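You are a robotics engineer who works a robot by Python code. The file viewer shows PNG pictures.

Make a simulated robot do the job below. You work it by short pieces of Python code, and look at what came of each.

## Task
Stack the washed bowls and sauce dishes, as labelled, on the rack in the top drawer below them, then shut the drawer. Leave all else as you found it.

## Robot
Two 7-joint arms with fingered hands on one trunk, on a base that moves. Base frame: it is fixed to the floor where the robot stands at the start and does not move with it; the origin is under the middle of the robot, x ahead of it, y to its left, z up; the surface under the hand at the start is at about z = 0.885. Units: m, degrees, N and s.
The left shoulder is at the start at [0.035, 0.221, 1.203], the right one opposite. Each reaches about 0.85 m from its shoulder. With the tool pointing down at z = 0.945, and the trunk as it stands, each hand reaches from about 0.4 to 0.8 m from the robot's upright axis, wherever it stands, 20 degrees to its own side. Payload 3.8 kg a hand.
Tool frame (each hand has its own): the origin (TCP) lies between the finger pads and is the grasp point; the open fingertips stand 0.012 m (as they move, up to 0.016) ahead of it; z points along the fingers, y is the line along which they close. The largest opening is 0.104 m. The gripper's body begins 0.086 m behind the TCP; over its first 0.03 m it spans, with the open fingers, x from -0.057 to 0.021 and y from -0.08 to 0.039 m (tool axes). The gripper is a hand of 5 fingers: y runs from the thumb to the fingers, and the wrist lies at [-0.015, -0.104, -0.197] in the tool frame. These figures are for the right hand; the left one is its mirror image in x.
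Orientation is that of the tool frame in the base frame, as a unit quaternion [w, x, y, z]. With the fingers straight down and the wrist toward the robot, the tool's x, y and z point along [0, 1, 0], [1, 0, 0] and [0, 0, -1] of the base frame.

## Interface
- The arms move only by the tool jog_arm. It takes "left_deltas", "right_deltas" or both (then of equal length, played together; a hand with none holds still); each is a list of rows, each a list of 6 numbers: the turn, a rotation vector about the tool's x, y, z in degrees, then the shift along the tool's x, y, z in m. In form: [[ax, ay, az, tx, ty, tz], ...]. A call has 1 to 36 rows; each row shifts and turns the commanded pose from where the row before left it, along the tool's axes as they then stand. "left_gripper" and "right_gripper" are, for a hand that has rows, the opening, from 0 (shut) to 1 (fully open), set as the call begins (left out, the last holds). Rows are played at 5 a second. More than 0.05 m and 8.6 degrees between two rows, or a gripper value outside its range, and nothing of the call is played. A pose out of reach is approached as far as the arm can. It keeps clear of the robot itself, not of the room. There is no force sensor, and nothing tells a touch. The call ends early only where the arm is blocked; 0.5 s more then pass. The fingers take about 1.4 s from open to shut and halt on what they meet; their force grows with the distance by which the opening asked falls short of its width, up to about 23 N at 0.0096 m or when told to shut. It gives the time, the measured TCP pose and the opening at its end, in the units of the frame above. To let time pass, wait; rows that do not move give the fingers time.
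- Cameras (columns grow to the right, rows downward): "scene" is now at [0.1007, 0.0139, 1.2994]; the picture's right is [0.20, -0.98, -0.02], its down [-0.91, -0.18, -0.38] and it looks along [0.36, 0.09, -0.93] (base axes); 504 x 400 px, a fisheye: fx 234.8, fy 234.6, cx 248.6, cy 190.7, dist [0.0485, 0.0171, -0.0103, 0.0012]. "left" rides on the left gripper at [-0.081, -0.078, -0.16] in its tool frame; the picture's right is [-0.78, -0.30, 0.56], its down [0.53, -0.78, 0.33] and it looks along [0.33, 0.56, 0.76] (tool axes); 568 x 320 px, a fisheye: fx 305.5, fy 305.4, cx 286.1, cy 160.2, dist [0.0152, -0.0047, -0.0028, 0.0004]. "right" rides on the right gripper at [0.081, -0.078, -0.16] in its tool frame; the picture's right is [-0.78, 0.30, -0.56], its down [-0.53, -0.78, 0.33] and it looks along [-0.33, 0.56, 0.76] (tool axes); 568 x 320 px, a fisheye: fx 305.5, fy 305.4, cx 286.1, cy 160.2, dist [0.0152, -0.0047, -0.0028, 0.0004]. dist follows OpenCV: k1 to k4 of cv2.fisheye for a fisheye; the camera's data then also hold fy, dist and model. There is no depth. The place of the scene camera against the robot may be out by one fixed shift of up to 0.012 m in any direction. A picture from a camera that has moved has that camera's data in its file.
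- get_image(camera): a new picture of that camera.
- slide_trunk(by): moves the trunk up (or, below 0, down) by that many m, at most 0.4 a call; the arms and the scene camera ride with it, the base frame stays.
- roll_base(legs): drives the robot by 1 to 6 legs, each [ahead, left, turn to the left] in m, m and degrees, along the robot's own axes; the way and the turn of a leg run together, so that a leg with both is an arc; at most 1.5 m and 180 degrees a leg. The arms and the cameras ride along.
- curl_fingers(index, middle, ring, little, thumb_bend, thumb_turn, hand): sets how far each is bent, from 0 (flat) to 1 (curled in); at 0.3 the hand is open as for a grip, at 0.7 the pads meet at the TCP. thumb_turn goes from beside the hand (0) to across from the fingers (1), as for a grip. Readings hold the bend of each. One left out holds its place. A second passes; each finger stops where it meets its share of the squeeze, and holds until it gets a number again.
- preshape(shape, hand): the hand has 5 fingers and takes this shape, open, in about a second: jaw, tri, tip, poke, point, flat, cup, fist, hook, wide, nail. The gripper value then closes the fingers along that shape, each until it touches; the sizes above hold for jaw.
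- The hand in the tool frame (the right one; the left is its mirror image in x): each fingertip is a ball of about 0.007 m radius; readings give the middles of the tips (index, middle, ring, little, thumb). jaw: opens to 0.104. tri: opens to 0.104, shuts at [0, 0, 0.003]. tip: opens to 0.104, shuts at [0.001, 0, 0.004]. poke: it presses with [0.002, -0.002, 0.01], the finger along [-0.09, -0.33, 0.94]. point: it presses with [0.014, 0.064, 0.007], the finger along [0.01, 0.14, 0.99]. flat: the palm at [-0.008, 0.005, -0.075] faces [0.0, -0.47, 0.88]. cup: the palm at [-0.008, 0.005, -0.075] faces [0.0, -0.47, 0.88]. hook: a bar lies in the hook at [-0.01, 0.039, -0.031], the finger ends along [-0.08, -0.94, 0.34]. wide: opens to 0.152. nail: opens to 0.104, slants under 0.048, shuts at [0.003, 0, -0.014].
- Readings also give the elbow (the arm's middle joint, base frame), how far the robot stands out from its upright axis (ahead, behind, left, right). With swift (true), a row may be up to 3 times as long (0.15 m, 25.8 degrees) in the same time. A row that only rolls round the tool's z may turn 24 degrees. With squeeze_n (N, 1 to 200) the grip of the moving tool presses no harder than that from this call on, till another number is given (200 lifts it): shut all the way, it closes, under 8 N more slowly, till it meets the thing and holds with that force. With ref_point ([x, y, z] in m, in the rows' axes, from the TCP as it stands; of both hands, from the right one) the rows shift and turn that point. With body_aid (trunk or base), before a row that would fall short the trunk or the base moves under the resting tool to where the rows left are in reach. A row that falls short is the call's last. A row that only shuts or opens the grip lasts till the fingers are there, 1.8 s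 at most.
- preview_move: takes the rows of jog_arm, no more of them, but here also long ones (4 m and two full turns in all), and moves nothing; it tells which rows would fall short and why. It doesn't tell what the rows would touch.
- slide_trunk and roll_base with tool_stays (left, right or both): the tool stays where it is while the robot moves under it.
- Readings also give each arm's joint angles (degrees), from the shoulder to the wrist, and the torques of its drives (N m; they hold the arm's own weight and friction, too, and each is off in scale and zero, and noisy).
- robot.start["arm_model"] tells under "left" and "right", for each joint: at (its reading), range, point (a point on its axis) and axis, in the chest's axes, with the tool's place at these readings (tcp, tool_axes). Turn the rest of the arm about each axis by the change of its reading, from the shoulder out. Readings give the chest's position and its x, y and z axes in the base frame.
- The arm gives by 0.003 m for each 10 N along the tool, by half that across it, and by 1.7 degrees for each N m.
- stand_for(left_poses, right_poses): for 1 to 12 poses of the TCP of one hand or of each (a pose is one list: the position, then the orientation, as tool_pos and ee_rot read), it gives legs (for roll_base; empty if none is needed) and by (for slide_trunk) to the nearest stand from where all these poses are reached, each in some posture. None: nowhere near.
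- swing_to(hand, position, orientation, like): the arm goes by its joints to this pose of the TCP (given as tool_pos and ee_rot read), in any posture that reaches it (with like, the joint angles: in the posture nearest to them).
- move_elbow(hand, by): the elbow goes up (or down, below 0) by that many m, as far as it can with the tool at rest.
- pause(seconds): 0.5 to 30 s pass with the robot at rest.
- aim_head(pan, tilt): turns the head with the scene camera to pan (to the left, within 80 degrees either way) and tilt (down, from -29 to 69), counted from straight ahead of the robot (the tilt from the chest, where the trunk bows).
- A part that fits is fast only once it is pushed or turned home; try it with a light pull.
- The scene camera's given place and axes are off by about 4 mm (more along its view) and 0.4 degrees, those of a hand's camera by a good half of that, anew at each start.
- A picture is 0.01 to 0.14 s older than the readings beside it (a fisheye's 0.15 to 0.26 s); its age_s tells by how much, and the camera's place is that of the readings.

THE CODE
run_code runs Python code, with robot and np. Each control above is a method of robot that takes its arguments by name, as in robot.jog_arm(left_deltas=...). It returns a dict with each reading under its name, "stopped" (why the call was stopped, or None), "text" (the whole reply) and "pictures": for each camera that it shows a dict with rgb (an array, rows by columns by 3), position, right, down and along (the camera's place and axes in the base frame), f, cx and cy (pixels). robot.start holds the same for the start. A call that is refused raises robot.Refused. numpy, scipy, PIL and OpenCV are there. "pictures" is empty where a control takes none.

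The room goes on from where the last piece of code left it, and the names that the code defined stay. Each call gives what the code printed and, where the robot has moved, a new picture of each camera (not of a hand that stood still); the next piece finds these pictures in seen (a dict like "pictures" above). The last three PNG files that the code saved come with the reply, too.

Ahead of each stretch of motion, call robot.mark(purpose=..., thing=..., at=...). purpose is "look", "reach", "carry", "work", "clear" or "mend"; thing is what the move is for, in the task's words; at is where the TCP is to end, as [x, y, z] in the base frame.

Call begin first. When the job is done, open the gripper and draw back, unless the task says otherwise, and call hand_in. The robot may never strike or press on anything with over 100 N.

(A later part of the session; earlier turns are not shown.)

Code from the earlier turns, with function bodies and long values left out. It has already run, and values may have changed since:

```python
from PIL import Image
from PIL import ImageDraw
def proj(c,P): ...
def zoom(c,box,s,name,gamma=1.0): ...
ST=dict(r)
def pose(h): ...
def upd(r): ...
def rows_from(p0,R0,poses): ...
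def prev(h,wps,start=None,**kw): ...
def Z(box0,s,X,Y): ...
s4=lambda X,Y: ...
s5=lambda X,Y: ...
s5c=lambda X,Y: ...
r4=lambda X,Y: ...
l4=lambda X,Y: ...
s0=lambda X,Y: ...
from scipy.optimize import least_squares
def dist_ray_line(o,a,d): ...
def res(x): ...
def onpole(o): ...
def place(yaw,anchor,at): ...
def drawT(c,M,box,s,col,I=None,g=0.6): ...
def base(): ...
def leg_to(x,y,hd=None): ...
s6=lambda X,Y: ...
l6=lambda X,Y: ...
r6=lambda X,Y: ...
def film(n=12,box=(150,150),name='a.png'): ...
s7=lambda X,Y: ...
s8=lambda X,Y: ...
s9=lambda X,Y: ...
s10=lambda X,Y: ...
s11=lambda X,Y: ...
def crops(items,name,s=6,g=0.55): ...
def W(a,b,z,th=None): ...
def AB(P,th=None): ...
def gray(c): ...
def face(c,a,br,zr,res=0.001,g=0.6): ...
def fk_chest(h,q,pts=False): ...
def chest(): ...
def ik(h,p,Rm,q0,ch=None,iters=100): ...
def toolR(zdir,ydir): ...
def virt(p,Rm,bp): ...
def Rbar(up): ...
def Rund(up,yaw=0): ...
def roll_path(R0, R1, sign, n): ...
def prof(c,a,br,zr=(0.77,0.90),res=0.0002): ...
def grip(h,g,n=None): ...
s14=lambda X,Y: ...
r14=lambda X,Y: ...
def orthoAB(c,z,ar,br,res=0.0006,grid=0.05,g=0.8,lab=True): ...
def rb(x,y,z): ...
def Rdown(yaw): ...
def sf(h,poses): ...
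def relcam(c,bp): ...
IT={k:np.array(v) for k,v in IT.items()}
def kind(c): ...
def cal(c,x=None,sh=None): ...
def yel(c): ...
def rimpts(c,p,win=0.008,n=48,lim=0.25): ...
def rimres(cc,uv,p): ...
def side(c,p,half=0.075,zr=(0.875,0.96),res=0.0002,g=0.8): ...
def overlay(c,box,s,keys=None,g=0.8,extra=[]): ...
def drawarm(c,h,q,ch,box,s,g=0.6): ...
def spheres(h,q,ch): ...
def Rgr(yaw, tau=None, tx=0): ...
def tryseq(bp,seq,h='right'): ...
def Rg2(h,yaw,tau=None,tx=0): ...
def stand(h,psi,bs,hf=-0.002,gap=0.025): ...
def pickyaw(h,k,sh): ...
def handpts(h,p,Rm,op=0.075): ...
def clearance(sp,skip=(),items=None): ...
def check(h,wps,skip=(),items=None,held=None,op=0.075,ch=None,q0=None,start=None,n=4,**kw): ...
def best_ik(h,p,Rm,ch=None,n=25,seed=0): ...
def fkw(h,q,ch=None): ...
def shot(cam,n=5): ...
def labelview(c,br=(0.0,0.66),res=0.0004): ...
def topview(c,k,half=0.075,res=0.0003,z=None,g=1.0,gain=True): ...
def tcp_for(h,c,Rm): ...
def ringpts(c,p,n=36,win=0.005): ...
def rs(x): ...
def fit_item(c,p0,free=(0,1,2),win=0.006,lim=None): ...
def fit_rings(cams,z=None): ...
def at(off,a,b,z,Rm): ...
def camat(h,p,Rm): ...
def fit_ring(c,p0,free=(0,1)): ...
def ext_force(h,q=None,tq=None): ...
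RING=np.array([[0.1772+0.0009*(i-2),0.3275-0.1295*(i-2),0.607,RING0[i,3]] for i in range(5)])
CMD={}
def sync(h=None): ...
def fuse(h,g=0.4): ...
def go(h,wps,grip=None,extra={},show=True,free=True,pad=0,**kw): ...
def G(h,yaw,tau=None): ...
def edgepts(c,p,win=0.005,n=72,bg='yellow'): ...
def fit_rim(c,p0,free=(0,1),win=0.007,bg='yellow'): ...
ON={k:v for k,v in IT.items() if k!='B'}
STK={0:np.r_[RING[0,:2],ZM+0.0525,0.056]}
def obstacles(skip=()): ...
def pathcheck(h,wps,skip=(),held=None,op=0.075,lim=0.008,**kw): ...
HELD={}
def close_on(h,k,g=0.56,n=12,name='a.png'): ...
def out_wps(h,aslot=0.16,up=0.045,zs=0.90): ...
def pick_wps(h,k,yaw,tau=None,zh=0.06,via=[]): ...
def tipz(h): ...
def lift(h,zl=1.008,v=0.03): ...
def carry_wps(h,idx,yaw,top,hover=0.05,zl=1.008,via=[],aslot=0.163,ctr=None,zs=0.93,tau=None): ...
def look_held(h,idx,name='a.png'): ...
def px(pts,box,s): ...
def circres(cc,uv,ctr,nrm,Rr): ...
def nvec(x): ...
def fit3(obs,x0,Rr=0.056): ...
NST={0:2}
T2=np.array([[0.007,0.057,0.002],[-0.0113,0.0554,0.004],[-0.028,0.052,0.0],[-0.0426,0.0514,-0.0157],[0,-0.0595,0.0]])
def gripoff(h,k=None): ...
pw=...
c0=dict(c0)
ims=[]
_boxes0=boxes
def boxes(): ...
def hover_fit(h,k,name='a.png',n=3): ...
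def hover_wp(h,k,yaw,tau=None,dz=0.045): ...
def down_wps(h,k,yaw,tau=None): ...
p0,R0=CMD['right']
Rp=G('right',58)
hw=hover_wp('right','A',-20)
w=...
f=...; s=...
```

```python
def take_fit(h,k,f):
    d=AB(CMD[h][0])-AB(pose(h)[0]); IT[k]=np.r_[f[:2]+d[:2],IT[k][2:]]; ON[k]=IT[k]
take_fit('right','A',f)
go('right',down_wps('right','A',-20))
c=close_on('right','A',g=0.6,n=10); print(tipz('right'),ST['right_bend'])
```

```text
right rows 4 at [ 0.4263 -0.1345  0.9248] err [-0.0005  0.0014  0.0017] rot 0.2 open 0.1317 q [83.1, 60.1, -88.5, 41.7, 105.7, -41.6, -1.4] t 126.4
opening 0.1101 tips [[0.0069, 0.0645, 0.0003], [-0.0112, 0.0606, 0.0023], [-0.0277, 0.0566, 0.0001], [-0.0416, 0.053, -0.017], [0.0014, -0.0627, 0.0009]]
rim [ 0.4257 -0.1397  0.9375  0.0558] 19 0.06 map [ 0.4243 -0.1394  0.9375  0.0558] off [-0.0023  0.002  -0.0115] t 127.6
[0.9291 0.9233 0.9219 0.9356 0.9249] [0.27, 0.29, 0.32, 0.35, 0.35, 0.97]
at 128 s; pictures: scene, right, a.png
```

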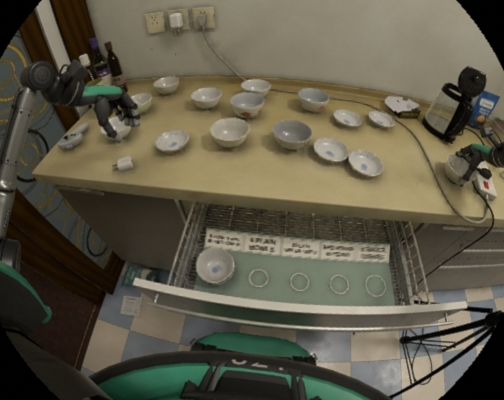

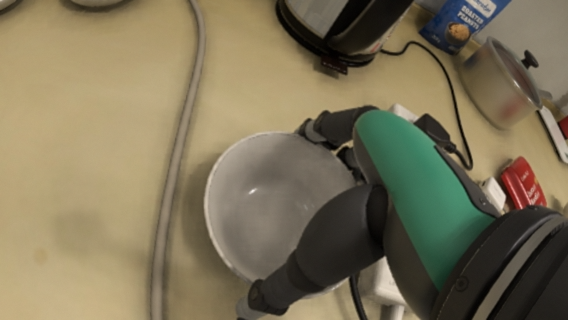

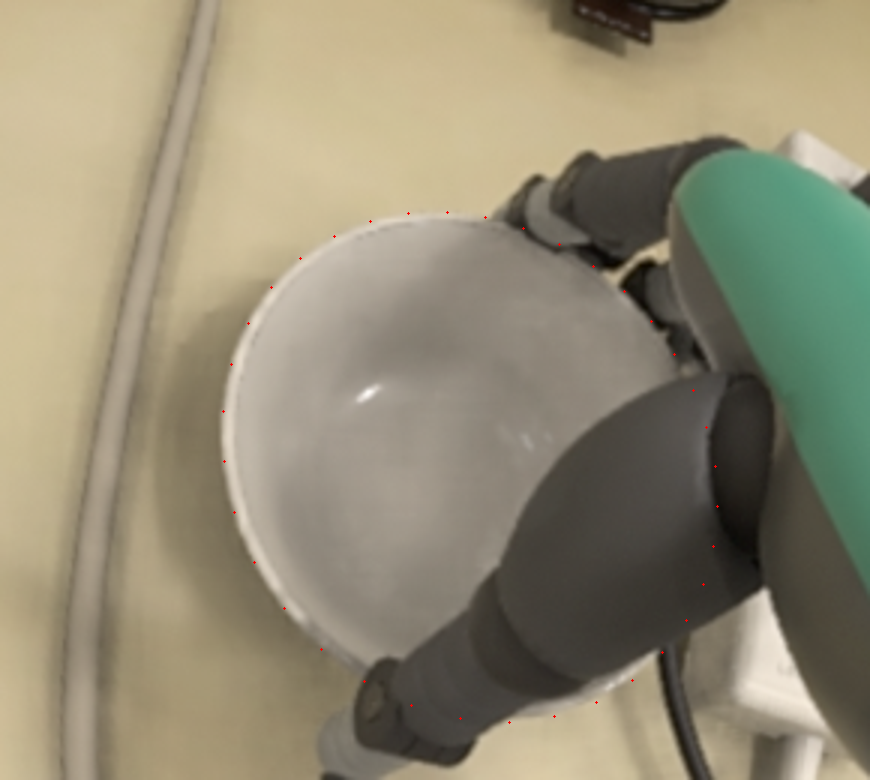

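```python
cA0=c
Rp=G('right',58); fin=at(HELD['right'][1],RING[1][0],RING[1][1],0.6575,Rp)
robot.mark(purpose='carry',thing='plain bowl',at=[float(x) for x in fin])
print(lift('right',zl=1.0))
cA1=shot('right',3)
def rim_in_hand(h,c,k,bg='yellow'):
    tp,tR=pose(h); pr=np.r_[AB(tp+tR.apply(HELD[h][1])),IT[k][3]]
    uv=edgepts(c,pr,0.005,bg=bg)
    if len(uv)<12: print('few',len(uv)); return None
    def f(x): return np.r_[circres(cal(c),uv,W(*x[:3]),nvec(x[3:]),pr[3]),(x[2]-pr[2])/0.01,x[3]/0.3,x[4]/0.3]
    s_=least_squares(f,np.r_[pr[:3],0,0],x_scale=[.002]*3+[.03]*2,loss='cauchy',f_scale=0.6); x=s_.x
    print('rim',x.round(4),'n',len(uv),'res %.2f'%np.median(np.abs(s_.fun)),'off',tR.inv().apply(W(*x[:3])-tp).round(4)); return x
rim_in_hand('right',cA1,'A')
box=(190,110,390,320)
Image.fromarray(np.hstack([np.array(zoom(x,box,3,'t.jpg',0.75)) for x in (cA0,cA1)])).save('a.png')
tp,tR=pose('right'); print(proj(cal(cA1),tp+tR.apply(np.array(ST['right_fingertips']))).round(1))
```

```text
right rows 4 at [ 0.4257 -0.1355  0.9908] err [-0.0009 -0.0001  0.0016] rot 0.1 open 0.1072 q [90.5, 62.9, -87.3, 45.7, 99.5, -49.2, 3.0] t 129.1
tips [[0.0062, 0.0659, 0.0001], [-0.0109, 0.0602, 0.0031], [-0.0277, 0.0566, 0.0001], [-0.0414, 0.0539, -0.0169], [0.0, -0.0618, 0.0018]]
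True
rim [ 0.4279 -0.1395  1.0018  0.0157  0.0037] n 19 res 0.10 off [-0.0006  0.0037 -0.0113]
[[303.4 133.6]
 [316.  153.4]
 [333.3 167.5]
 [360.7 172.9]
 [248.1 306.4]]
at 129 s; pictures: scene, right, a.png
```

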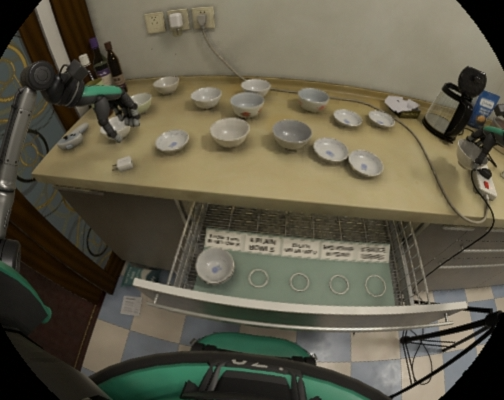

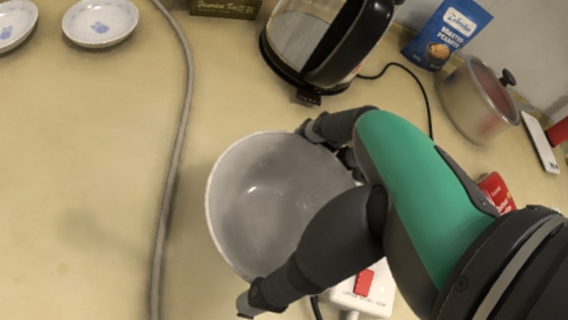

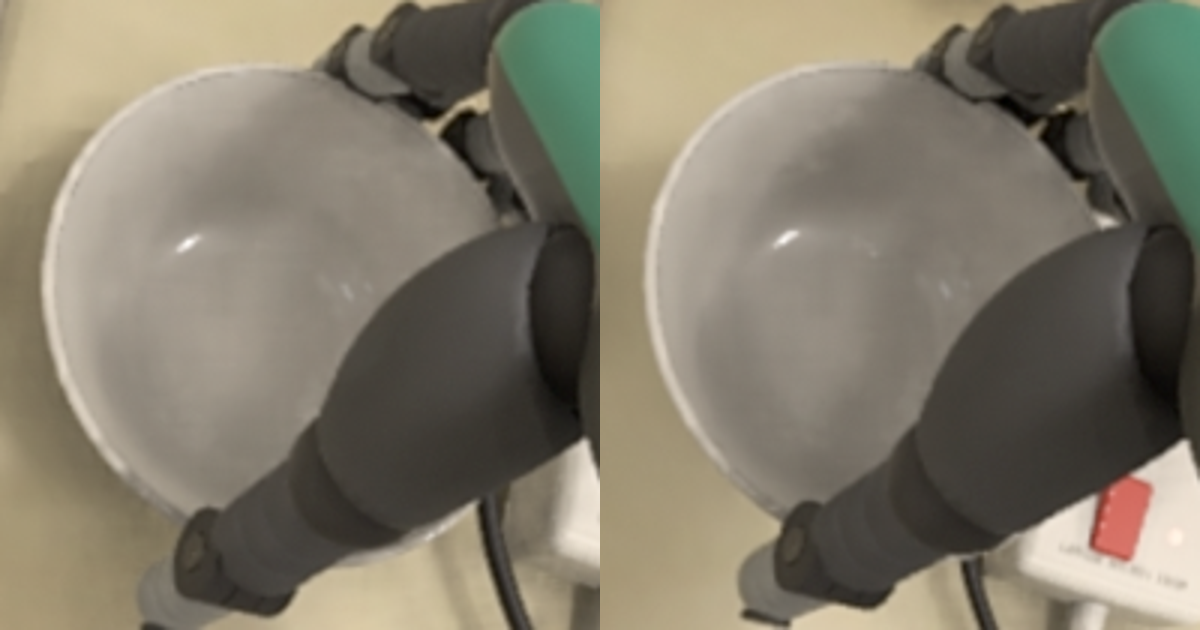

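```python
HELD['right']=('A',np.array([-0.0012,0.003,-0.0113]))
w=carry_wps('right',1,58,0.6565,hover=0.04,zl=0.995,aslot=0.166)
wf=[(at(HELD['right'][1],RING[1][0],RING[1][1],0.6575,Rp),Rp)]
pathcheck('right',w+wf,held=(HELD['right'][1],0.056,0.0525),op=0.066)
if pathcheck('right',w,held=(HELD['right'][1],0.056,0.0525),op=0.066):
    go('right',w); c,pr=look_held('right',1); print(ST['right_fingertips']); rim_in_hand('right',c,'A','green')
    Image.fromarray(labelview(c,(0.33,0.66),0.0003)).save('b.png')
```

```text
every row is in reach ([('panel', (0.012, 0, 24)), ('stack0', (0.014, 13, 24)), ('counter', (0.024, 26, 18)), ('label', (0.04, 25, 24))], np.float64(0.0001), array([  61.,   29., -112.,   84.,   60.,  -13.,   16.]))
every row is in reach ([('stack0', (0.018, 13, 23)), ('counter', (0.024, 26, 17)), ('panel', (0.025, 0, 23)), ('D1', (0.041, 49, 7))], np.float64(0.0001), array([  64.,   33., -109.,   92.,   57.,  -19.,   19.]))
right rows 24 at [0.1721 0.4558 0.6854] err [ 0.0003 -0.0007 -0.0002] rot 0.5 open 0.1069 q [65.7, 32.8, -111.1, 92.4, 57.8, -17.8, 20.7] t 134.4
held at [0.1767 0.4563 0.6962 0.0558]
[[0.0064, 0.0631, 0.0011], [-0.0109, 0.0602, 0.0031], [-0.0277, 0.0566, 0.0001], [-0.0417, 0.0545, -0.0173], [-0.0012, -0.0645, -0.0001]]
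few 7
at 134 s; pictures: scene, right, a.png, b.png
```

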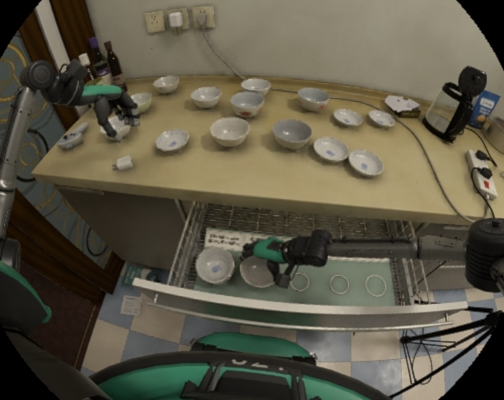

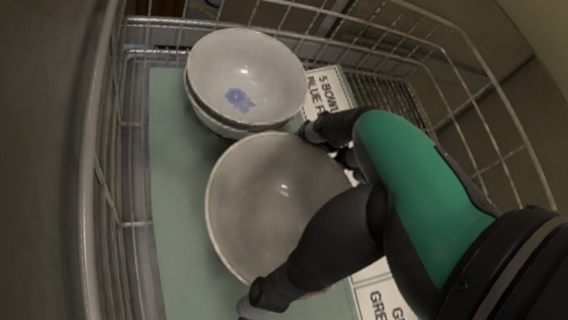

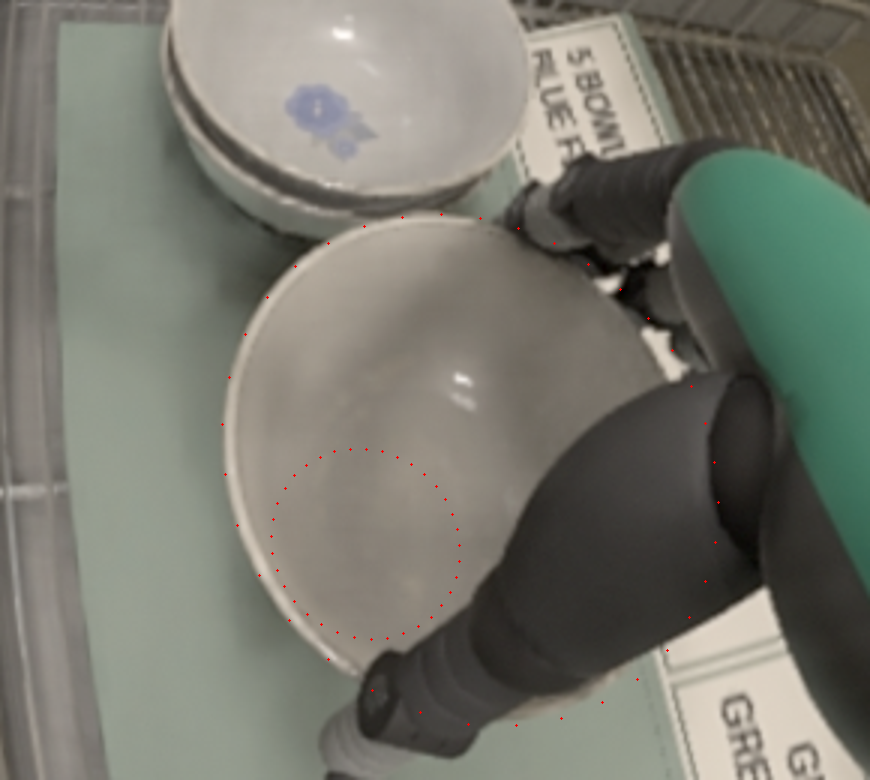

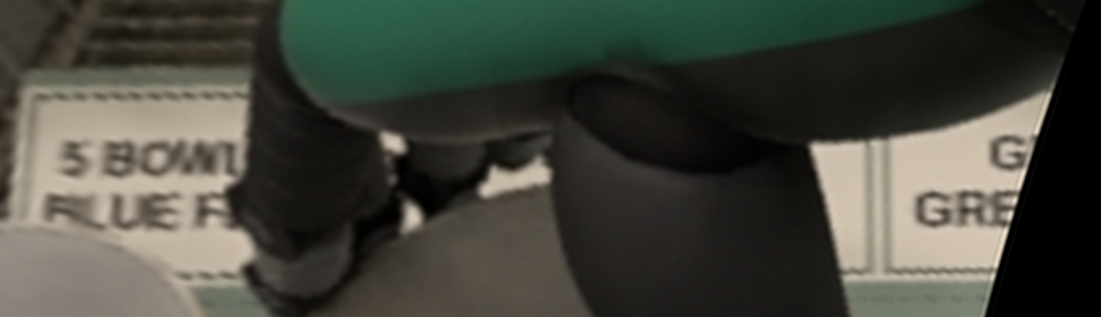

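```python
s=shot('scene',6); overlay(s,(190,235,320,305),8,keys=[],extra=[pr,STK[0],RING[2]],g=0.75).save('a.png')
c=shot('right',6); overlay(c,(170,15,320,150),7,keys=[],extra=[STK[0],np.r_[STK[0][:2],0.6565,0.056]],g=0.75).save('b.png')
print(fit_rim(s,pr,bg='green'), fit_ring(s,RING[2]),fit_ring(s,RING[3]),fit_ring(s,RING[4]))
print(fit_rim(c,STK[0],free=(0,1,2),bg='green'))
```

```text
(array([0.1766745 , 0.45632311, 0.69622366, 0.05577828]), 9, 9) (array([0.1772, 0.3294, 0.607 , 0.0285]), 34, 0.15) (array([0.1782, 0.2007, 0.607 , 0.03  ]), 36, 0.13) (array([0.1781, 0.074 , 0.607 , 0.036 ]), 47, 0.19)
(array([0.1773, 0.5843, 0.6775, 0.056 ]), 32, 0.46)
at 134 s; pictures: a.png, b.png
```

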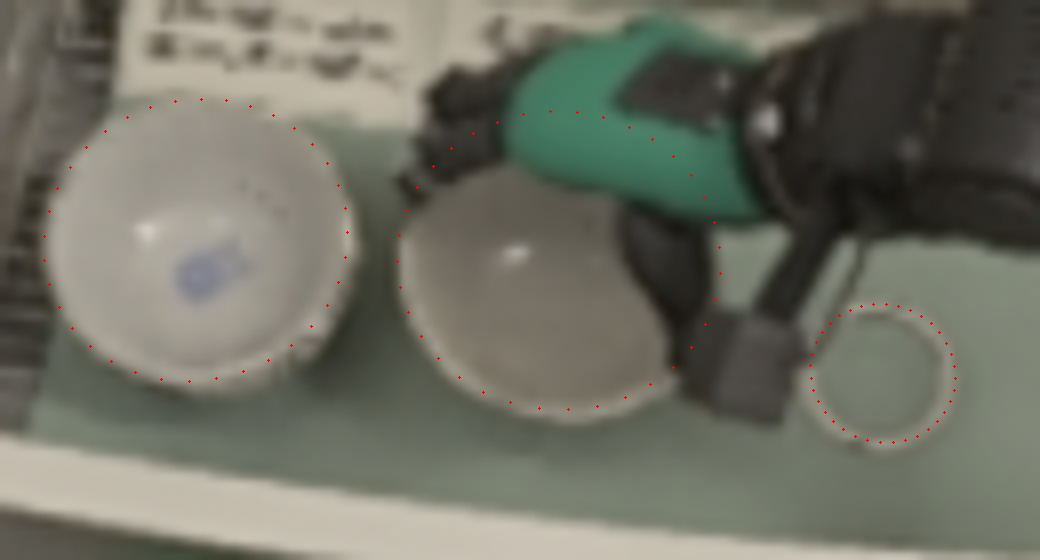

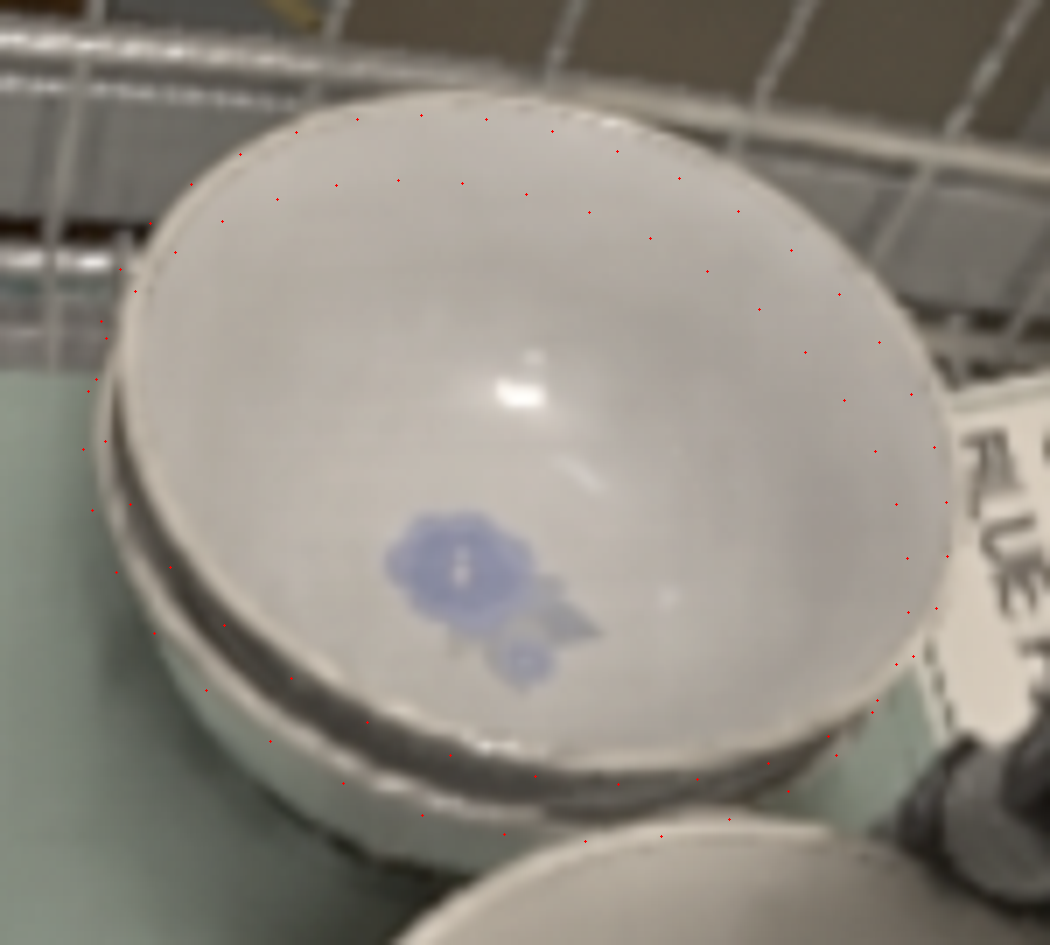

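```python
uvT=px([(470,90),(370,101),(270,140),(190,200),(135,285),(116,360),(125,440),(160,530),(240,630),(350,705),(480,755),(620,772),(740,757),(850,705),(920,630),(953,530),(948,420),(895,305),(800,210),(690,140),(580,103)],(170,15),7)
print('top',fit3([(c,uvT,1)],[0.176,0.5865,0.67,0,0]))
uvL=px([(100,400),(95,460),(115,545),(160,620),(240,700),(340,765),(450,808),(560,825)],(170,15),7)
sB=least_squares(lambda x:circres(cal(c),uvL,W(x[0],x[1],x[2]),nvec([0,0]),0.056),[0.176,0.5865,0.6565],x_scale=0.002); print('low',sB.x,sB.fun.round(1))
def place(h,idx,ctr,zr,g=0.78,thing='',slow=0.008):
    k,o=HELD[h]; p0,R0=CMD[h]; p=at(o,ctr[0],ctr[1],zr,R0)
    robot.mark(purpose='carry',thing=thing,at=[float(x) for x in p])
    t0=np.array(ST[h+'_joint torques'])
    ok=go(h,[(p+[0,0,0.015],R0,0.02),(p,R0,slow)],vend=0.005,free=False); print('dtorque',(np.array(ST[h+'_joint torques'])-t0).round(1),'tips z',tipz(h))
    if ok:
        robot.mark(purpose='clear',thing=thing,at=[float(x) for x in p+[0,0,0.045]])
        grip(h,g); HELD.pop(h)
    return ok
place('right',1,(0.1770,0.4575),0.6575,g=0.78,thing='plain bowl')
c=shot('right',4); overlay(c,(130,60,420,320),3,keys=[],extra=[[0.177,0.4575,0.6565,0.056]],g=0.7).save('a.png')
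```

```text
top (array([ 0.1797,  0.5952,  0.6655, -0.0679, -0.0707]), np.float64(0.18), array([0.0002, 0.0004, 0.0005, 0.0055, 0.0053]))
low [0.17865628 0.59583477 0.64904641] [ 0.2 -0.1 -0.3 -0.   0.3  0.2 -0.1 -0.1]
right rows 4 at [0.1723 0.4569 0.649 ] err [-0.0002 -0.0001  0.0023] rot 0.2 open 0.108 q [63.2, 28.6, -113.4, 84.4, 60.8, -13.0, 17.3] t 135.5
dtorque [-1.4 -0.1 -2.2 -1.5 -0.1 -0.6 -0.1] tips z [0.6499 0.6443 0.6437 0.6578 0.6478]
right opening 0.1176 tips [[0.0075, 0.0666, -0.0009], [-0.011, 0.0648, -0.0002], [-0.0281, 0.067, -0.0034], [-0.0421, 0.0619, -0.0223], [-0.0001, -0.0676, -0.0032]] t 136.8
at 137 s; pictures: scene, right, a.png
```

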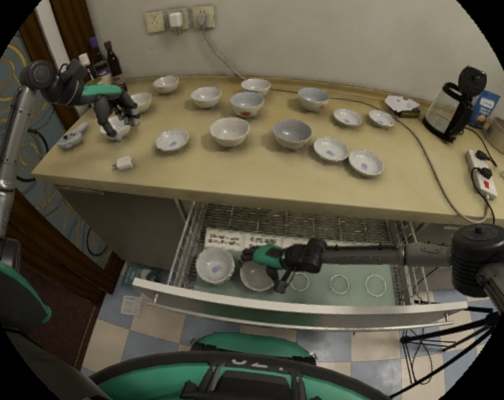

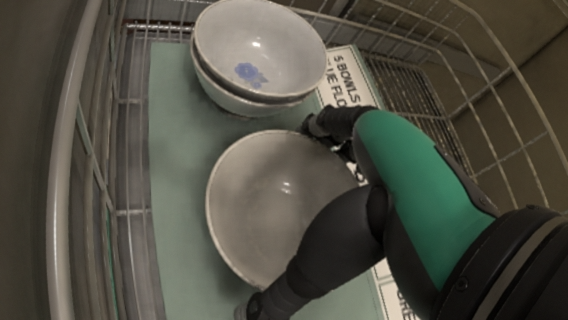

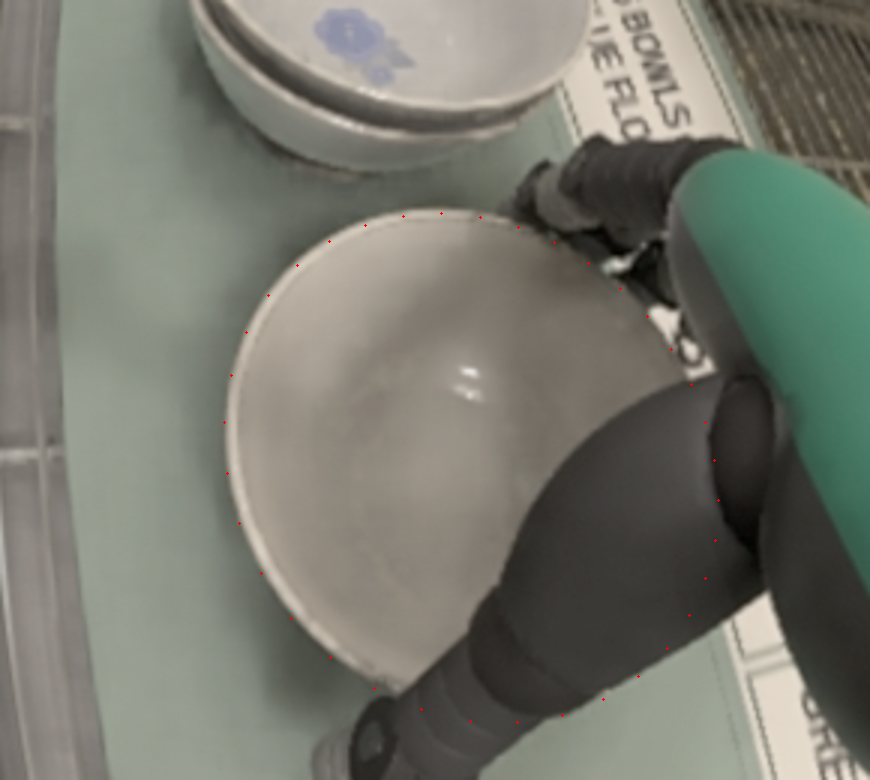

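```python
STK[1]=np.array([0.1772,0.4578,0.658,0.056]); NST[1]=1
cprev=None
c5=shot('right',6); zoom(c5,(180,0,340,130),7,'a.png',0.75)
s=shot('scene',8); zoom(s,(188,240,244,292),18,'b.png',0.75)
```

```text
at 137 s; pictures: a.png, b.png
```

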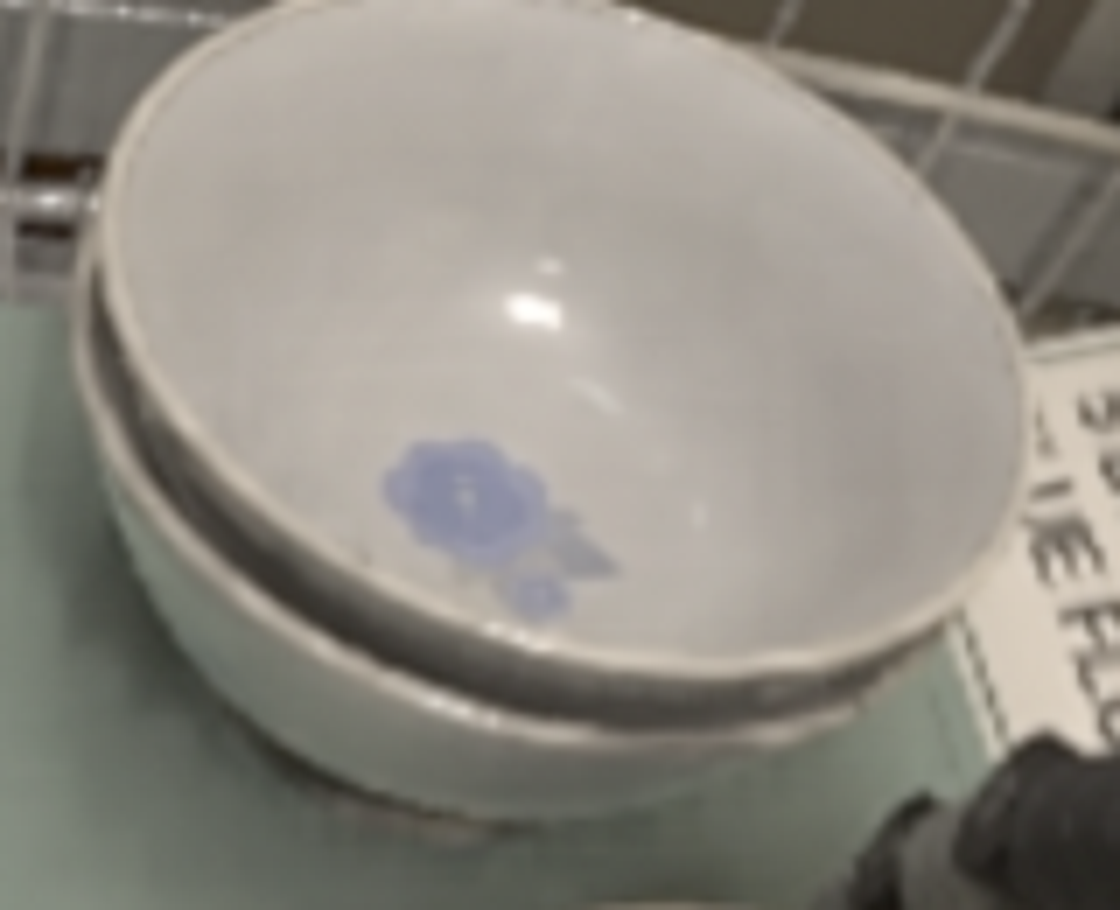

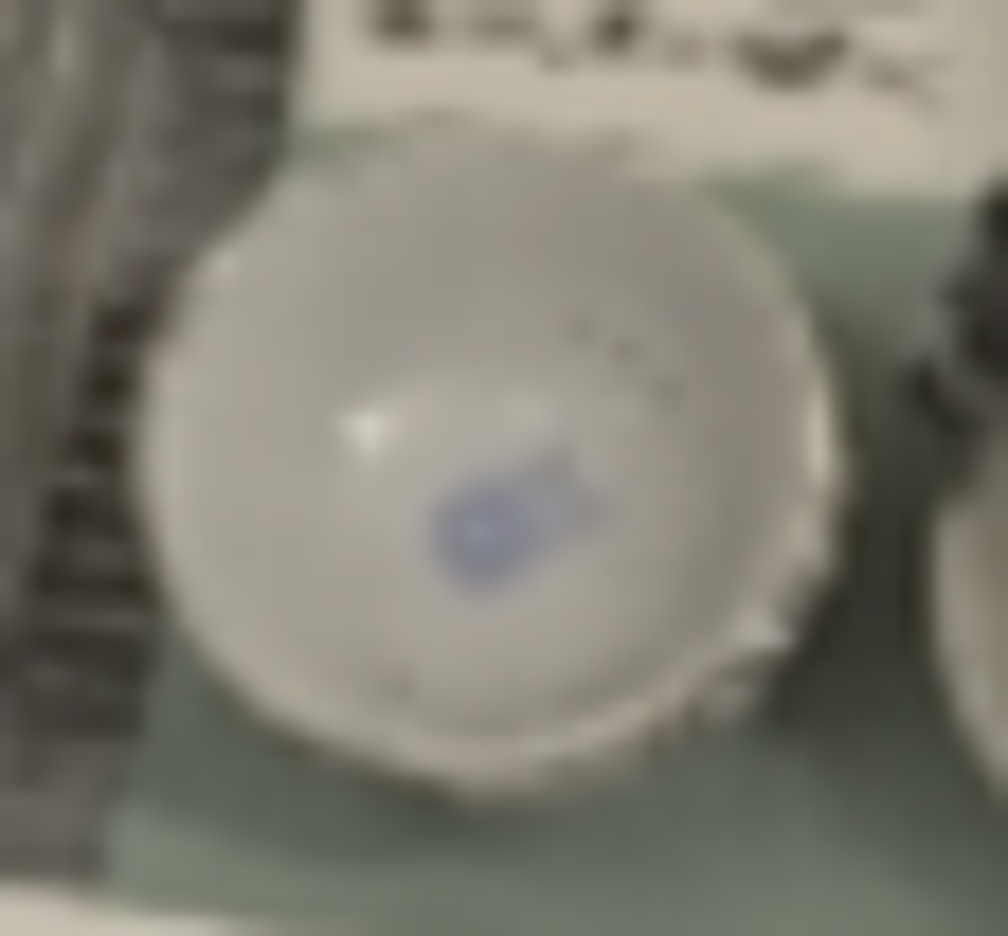

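```python
uvT=px([(260,8),(185,62),(125,140),(101,220),(108,310),(150,405),(240,515),(360,595),(500,655),(650,678),(790,672),(900,640),(985,565),(1028,460),(1022,365),(980,270),(900,170),(790,75),(680,22)],(180,0),7)
uvL=px([(85,250),(70,330),(85,410),(130,495),(220,600),(340,675),(480,728),(620,748),(760,742),(860,710)],(180,0),7)
for Rr in (0.054,0.055,0.056):
    print(Rr,'top',fit3([(c5,uvT,1)],[0.176,0.5865,0.67,0,0],Rr)[:2],'low',fit3([(c5,uvL,1)],[0.176,0.5865,0.657,0,0],Rr)[:2])
for k,yaw in (('D1',-10),('D1',0),('D1',10),('D2',0),('D2',15)):
    hw=hover_wp('right',k,yaw,dz=0.06)
    w=out_wps('right')+[(hw[0]+W(-0.02,0.0,0.035),hw[1]),hw]+down_wps('right',k,yaw)
    print(k,yaw,end=' '); pathcheck('right',w,skip=(k,'stack1'),op=0.068)
print((w[-1][0]+w[-1][1].apply(T2))[:,2].round(4))
```

```text
0.054 top (array([ 0.1756,  0.587 ,  0.6725, -0.0505, -0.0721]), np.float64(0.29)) low (array([ 0.1734,  0.5801,  0.669 , -0.1032, -0.0375]), np.float64(0.15))
0.055 top (array([ 0.1772,  0.5902,  0.6698, -0.0505, -0.0721]), np.float64(0.29)) low (array([ 0.1749,  0.5832,  0.6663, -0.1032, -0.0375]), np.float64(0.15))
0.056 top (array([ 0.1787,  0.5935,  0.6671, -0.0505, -0.0721]), np.float64(0.29)) low (array([ 0.1765,  0.5863,  0.6635, -0.1032, -0.0375]), np.float64(0.15))
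D1 -10 every row is in reach ([('counter', (0.002, 17, 22)), ('stack0', (0.012, 13, 0)), ('panel', (0.016, 0, 0)), ('D2', (0.046, 13, 21))], np.float64(0.0002), array([ 87.,  55., -98.,  91.,  56., -44.,  66.]))
D1 0 every row is in reach ([('counter', (0.002, 17, 21)), ('stack0', (0.012, 13, 0)), ('panel', (0.016, 0, 0)), ('D2', (0.034, 13, 20))], np.float64(0.0002), array([ 87.,  56., -97.,  88.,  67., -39.,  48.]))
D1 10 every row is in reach ([('counter', (0.002, 17, 21)), ('stack0', (0.012, 13, 0)), ('panel', (0.015, 0, 0)), ('D2', (0.022, 13, 20))], np.float64(0.0002), array([ 86.,  56., -96.,  84.,  82., -37.,  26.]))
D2 0 every row is in reach ([('counter', (0.002, 17, 21)), ('stack0', (0.012, 13, 0)), ('panel', (0.015, 0, 0)), ('D1', (0.04, 30, 21))], np.float64(0.0002), array([ 87.,  39., -97.,  78.,  63., -42.,  56.]))
D2 15 every row is in reach ([('counter', (0.002, 17, 20)), ('stack0', (0.012, 13, 0)), ('panel', (0.016, 0, 0)), ('D1', (0.024, 30, 20))], np.float64(0.0002), array([ 86.,  39., -95.,  72.,  82., -38.,  25.]))
[0.9004 0.8946 0.895  0.9073 0.8989]
at 137 s; pictures: scene
```

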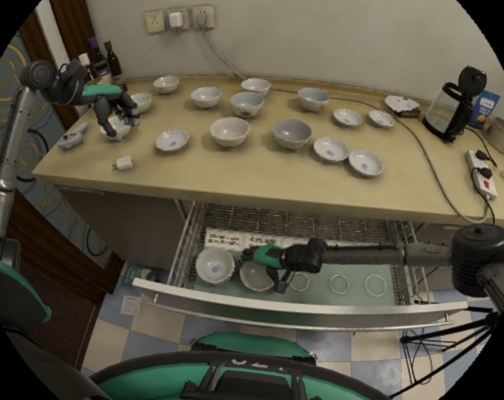

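```python
STK[0]=np.array([0.176,0.588,0.6705,0.056])
hw=hover_wp('right','D1',0,dz=0.05)
p0,R0=CMD['right']
w=[(p0+[0,0,0.045],R0,0.025),(W(0.158,0.45,0.80),R0),(W(0.158,0.42,0.90),R0),(W(0.21,0.34,0.985),G('right',45)),(hw[0]+W(-0.025,0.015,0.03),hw[1]),hw]
if pathcheck('right',w,skip=('stack1',),op=0.068,lim=0.005):
    robot.mark(purpose='reach',thing='sauce dish',at=[float(x) for x in down_wps('right','D1',0)[-1][0]])
    go('right',w,grip=0.8); c,f,e_=hover_fit('right','D1')
    print(fit_rim(c,f,free=(0,1,2)),fit_rim(c,IT['D2']))
    s=shot('scene',6); overlay(s,(190,235,320,305),8,keys=[],extra=[STK[1],STK[0],RING[2]],g=0.75).save('b.png')
```

```text
every row is in reach ([('stack0', (0.011, 13, 0)), ('panel', (0.015, 0, 0)), ('counter', (0.026, 26, 4)), ('D1', (0.031, 29, 17))], np.float64(0.0), array([ 93.,  58., -98.,  91.,  72., -44.,  46.]))
right rows 18 at [0.4152 0.197  0.9503] err [-0.0017 -0.0008  0.0004] rot 0.1 open 0.1216 q [92.9, 58.2, -97.4, 91.2, 72.0, -44.0, 45.4] t 140.9
fit D1 [0.4162 0.1942 0.9075 0.0513] 34 0.28 map [0.4158 0.1951 0.9075 0.0513]
(array([0.417 , 0.1943, 0.9057, 0.0513]), 34, 0.2) (array([0.4553, 0.2906, 0.9075, 0.0509]), 49, 0.05)
at 141 s; pictures: scene, right, a.png, b.png
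```

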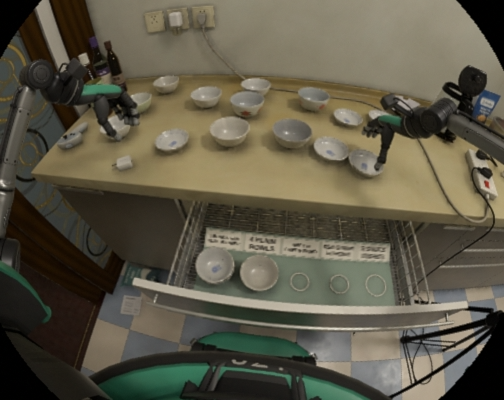

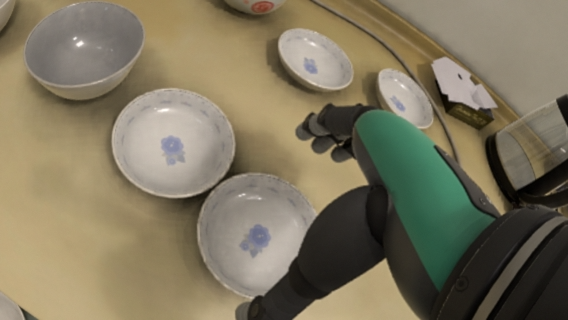

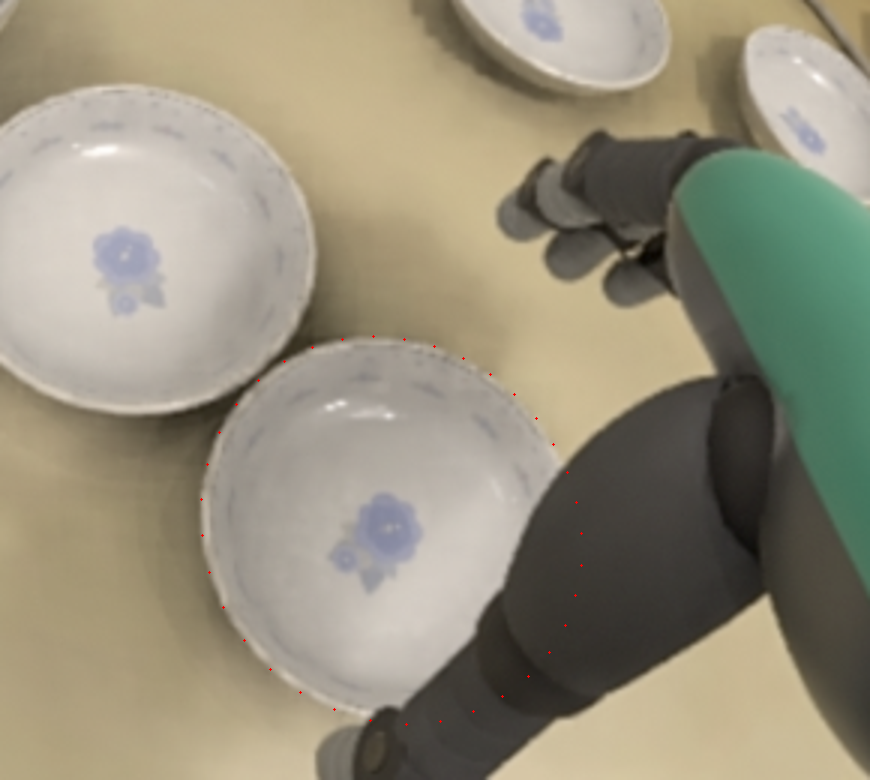

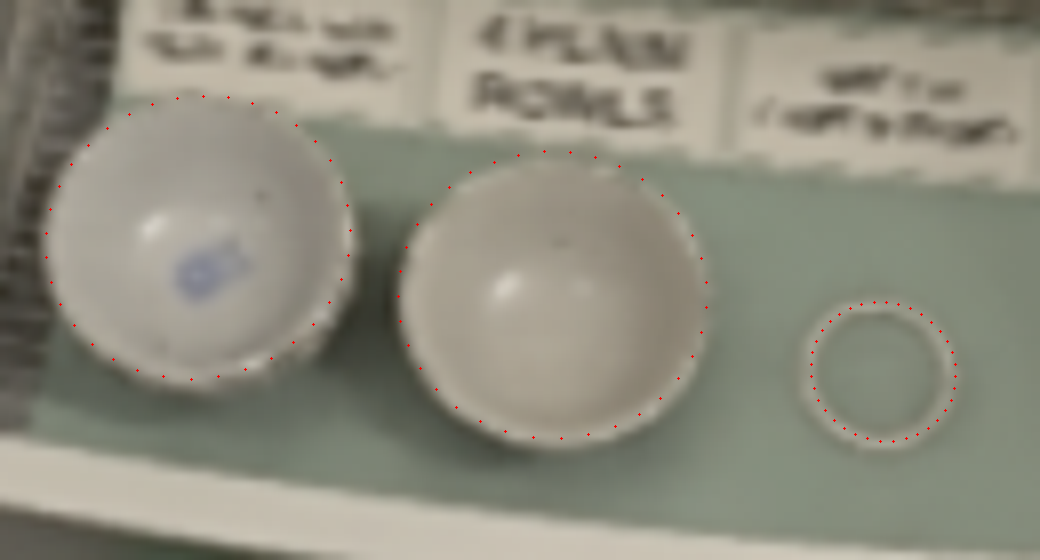

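```python
IT['D2'][:2]=[0.4555,0.2912]
take_fit('right','D1',f)
go('right',down_wps('right','D1',0)); print(tipz('right'))
c0_=close_on('right','D1',g=0.52,n=10); print(tipz('right'),ST['right_bend'])
Rp=G('right',60); fin=at(HELD['right'][1],RING[4][0],RING[4][1],0.63,Rp)
robot.mark(purpose='carry',thing='sauce dish',at=[float(x) for x in fin])
print(lift('right',zl=0.955))
c1_=shot('right',3); rim_in_hand('right',c1_,'D1')
Image.fromarray(np.hstack([np.array(zoom(x,box,3,'t.jpg',0.75)) for x in (c0_,c1_)])).save('a.png')
s=shot('scene',6); I=zoom(s,(350,205,450,325),8,'t.jpg',0.7); D=ImageDraw.Draw(I)
for b_,z_,col in ((-0.028,0.725,(255,0,0)),(-0.045,0.725,(255,255,0))):
    uv=(proj(cal(s),W(np.linspace(0.06,0.35,30),b_,z_))-[350,205]+0.5)*8
    for u,v in uv: D.ellipse([u-1,v-1,u+1,v+1],fill=col)
uv=(proj(cal(s),W(RING[4][0]+0.036*np.cos(np.arange(36)/36*6.283),RING[4][1]+0.036*np.sin(np.arange(36)/36*6.283),0.607))-[350,205]+0.5)*8
for u,v in uv: D.ellipse([u-1,v-1,u+1,v+1],fill=(255,0,0))
I.save('b.png')
```

```text
right rows 4 at [0.4161 0.1965 0.8998] err [-0.0023 -0.0008 -0.0001] rot 0.1 open 0.1216 q [88.2, 55.9, -99.9, 87.7, 68.3, -37.7, 47.5] t 142.3
[0.9042 0.8991 0.9012 0.9156 0.9022]
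opening 0.0973 tips [[0.0064, 0.0612, 0.0017], [-0.0108, 0.0536, 0.0038], [-0.0285, 0.0526, -0.0002], [-0.0431, 0.0525, -0.0164], [-0.0001, -0.0564, 0.0023]]
rim [0.41723553 0.19465361 0.9075     0.05126188] 8 9 map [0.4172 0.1947 0.9075 0.0513] off [ 0.0002 -0.0001 -0.0056] t 143.6
[0.9028 0.897  0.8972 0.91   0.8987] [0.29, 0.34, 0.35, 0.36, 0.33, 0.98]
right rows 4 at [0.4178 0.1969 0.9497] err [ 0.0004 -0.0001  0.0002] rot 0.2 open 0.0958 q [91.9, 57.7, -96.8, 90.4, 71.7, -43.7, 45.2] t 144.8
tips [[0.0064, 0.0592, 0.0037], [-0.0106, 0.053, 0.0043], [-0.0285, 0.0526, -0.0002], [-0.0431, 0.0525, -0.0164], [-0.0006, -0.0564, 0.0016]]
True
rim [0.4197 0.1945 0.9561 0.0255 0.0834] n 13 res 0.19 off [-0.001   0.002  -0.0067]
at 145 s; pictures: scene, right, a.png, b.png
```

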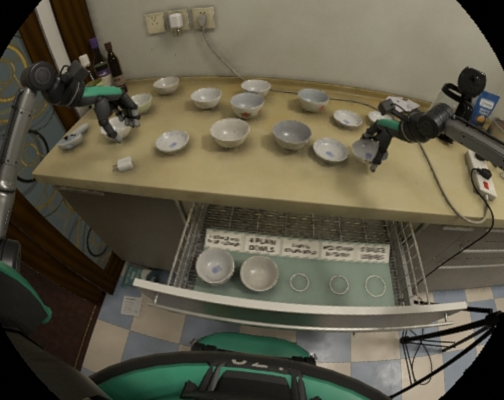

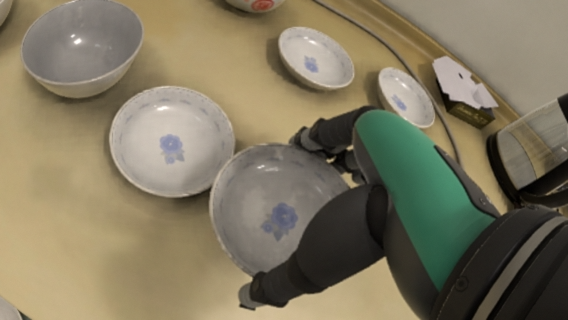

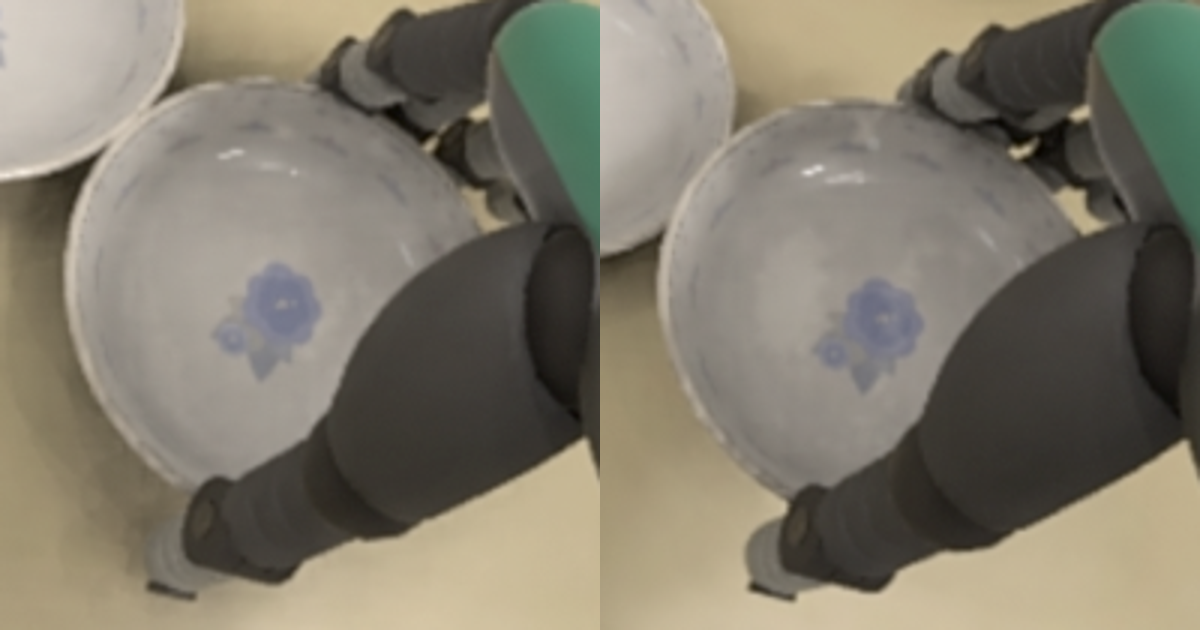

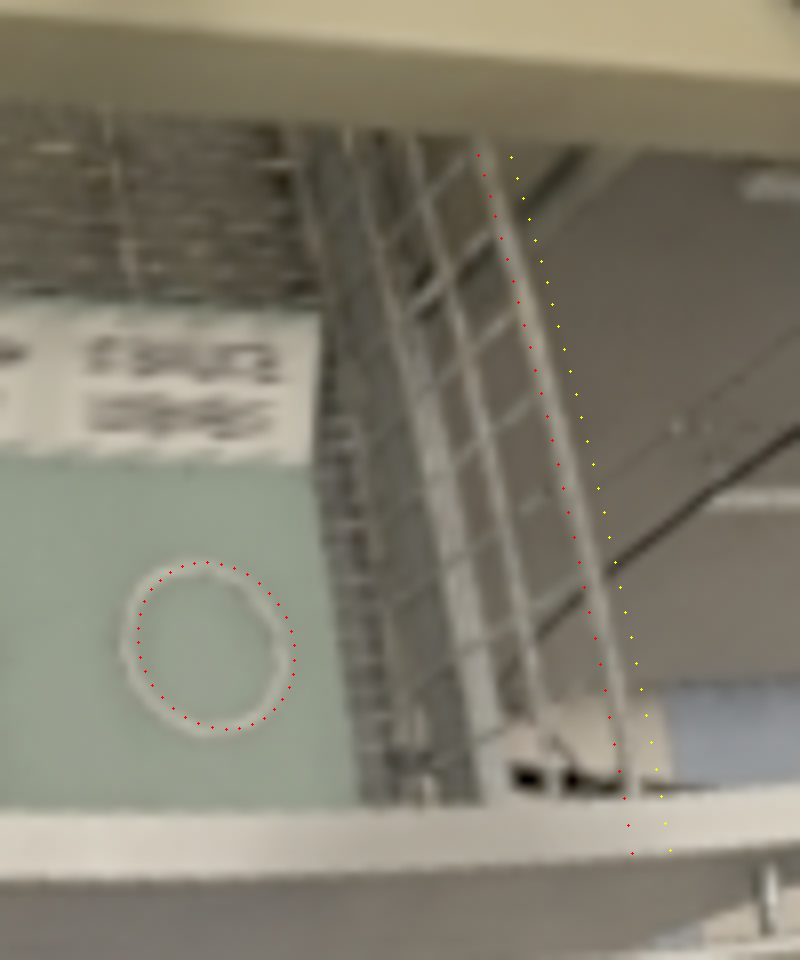

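```python
c=shot('right',8); zoom(c,(195,115,385,320),5,'a.png',0.75)
s=shot('scene',8); zoom(s,(340,110,410,180),14,'b.png',0.75); print(ST['time'])
```

```text
144.8
at 145 s; pictures: a.png, b.png
```

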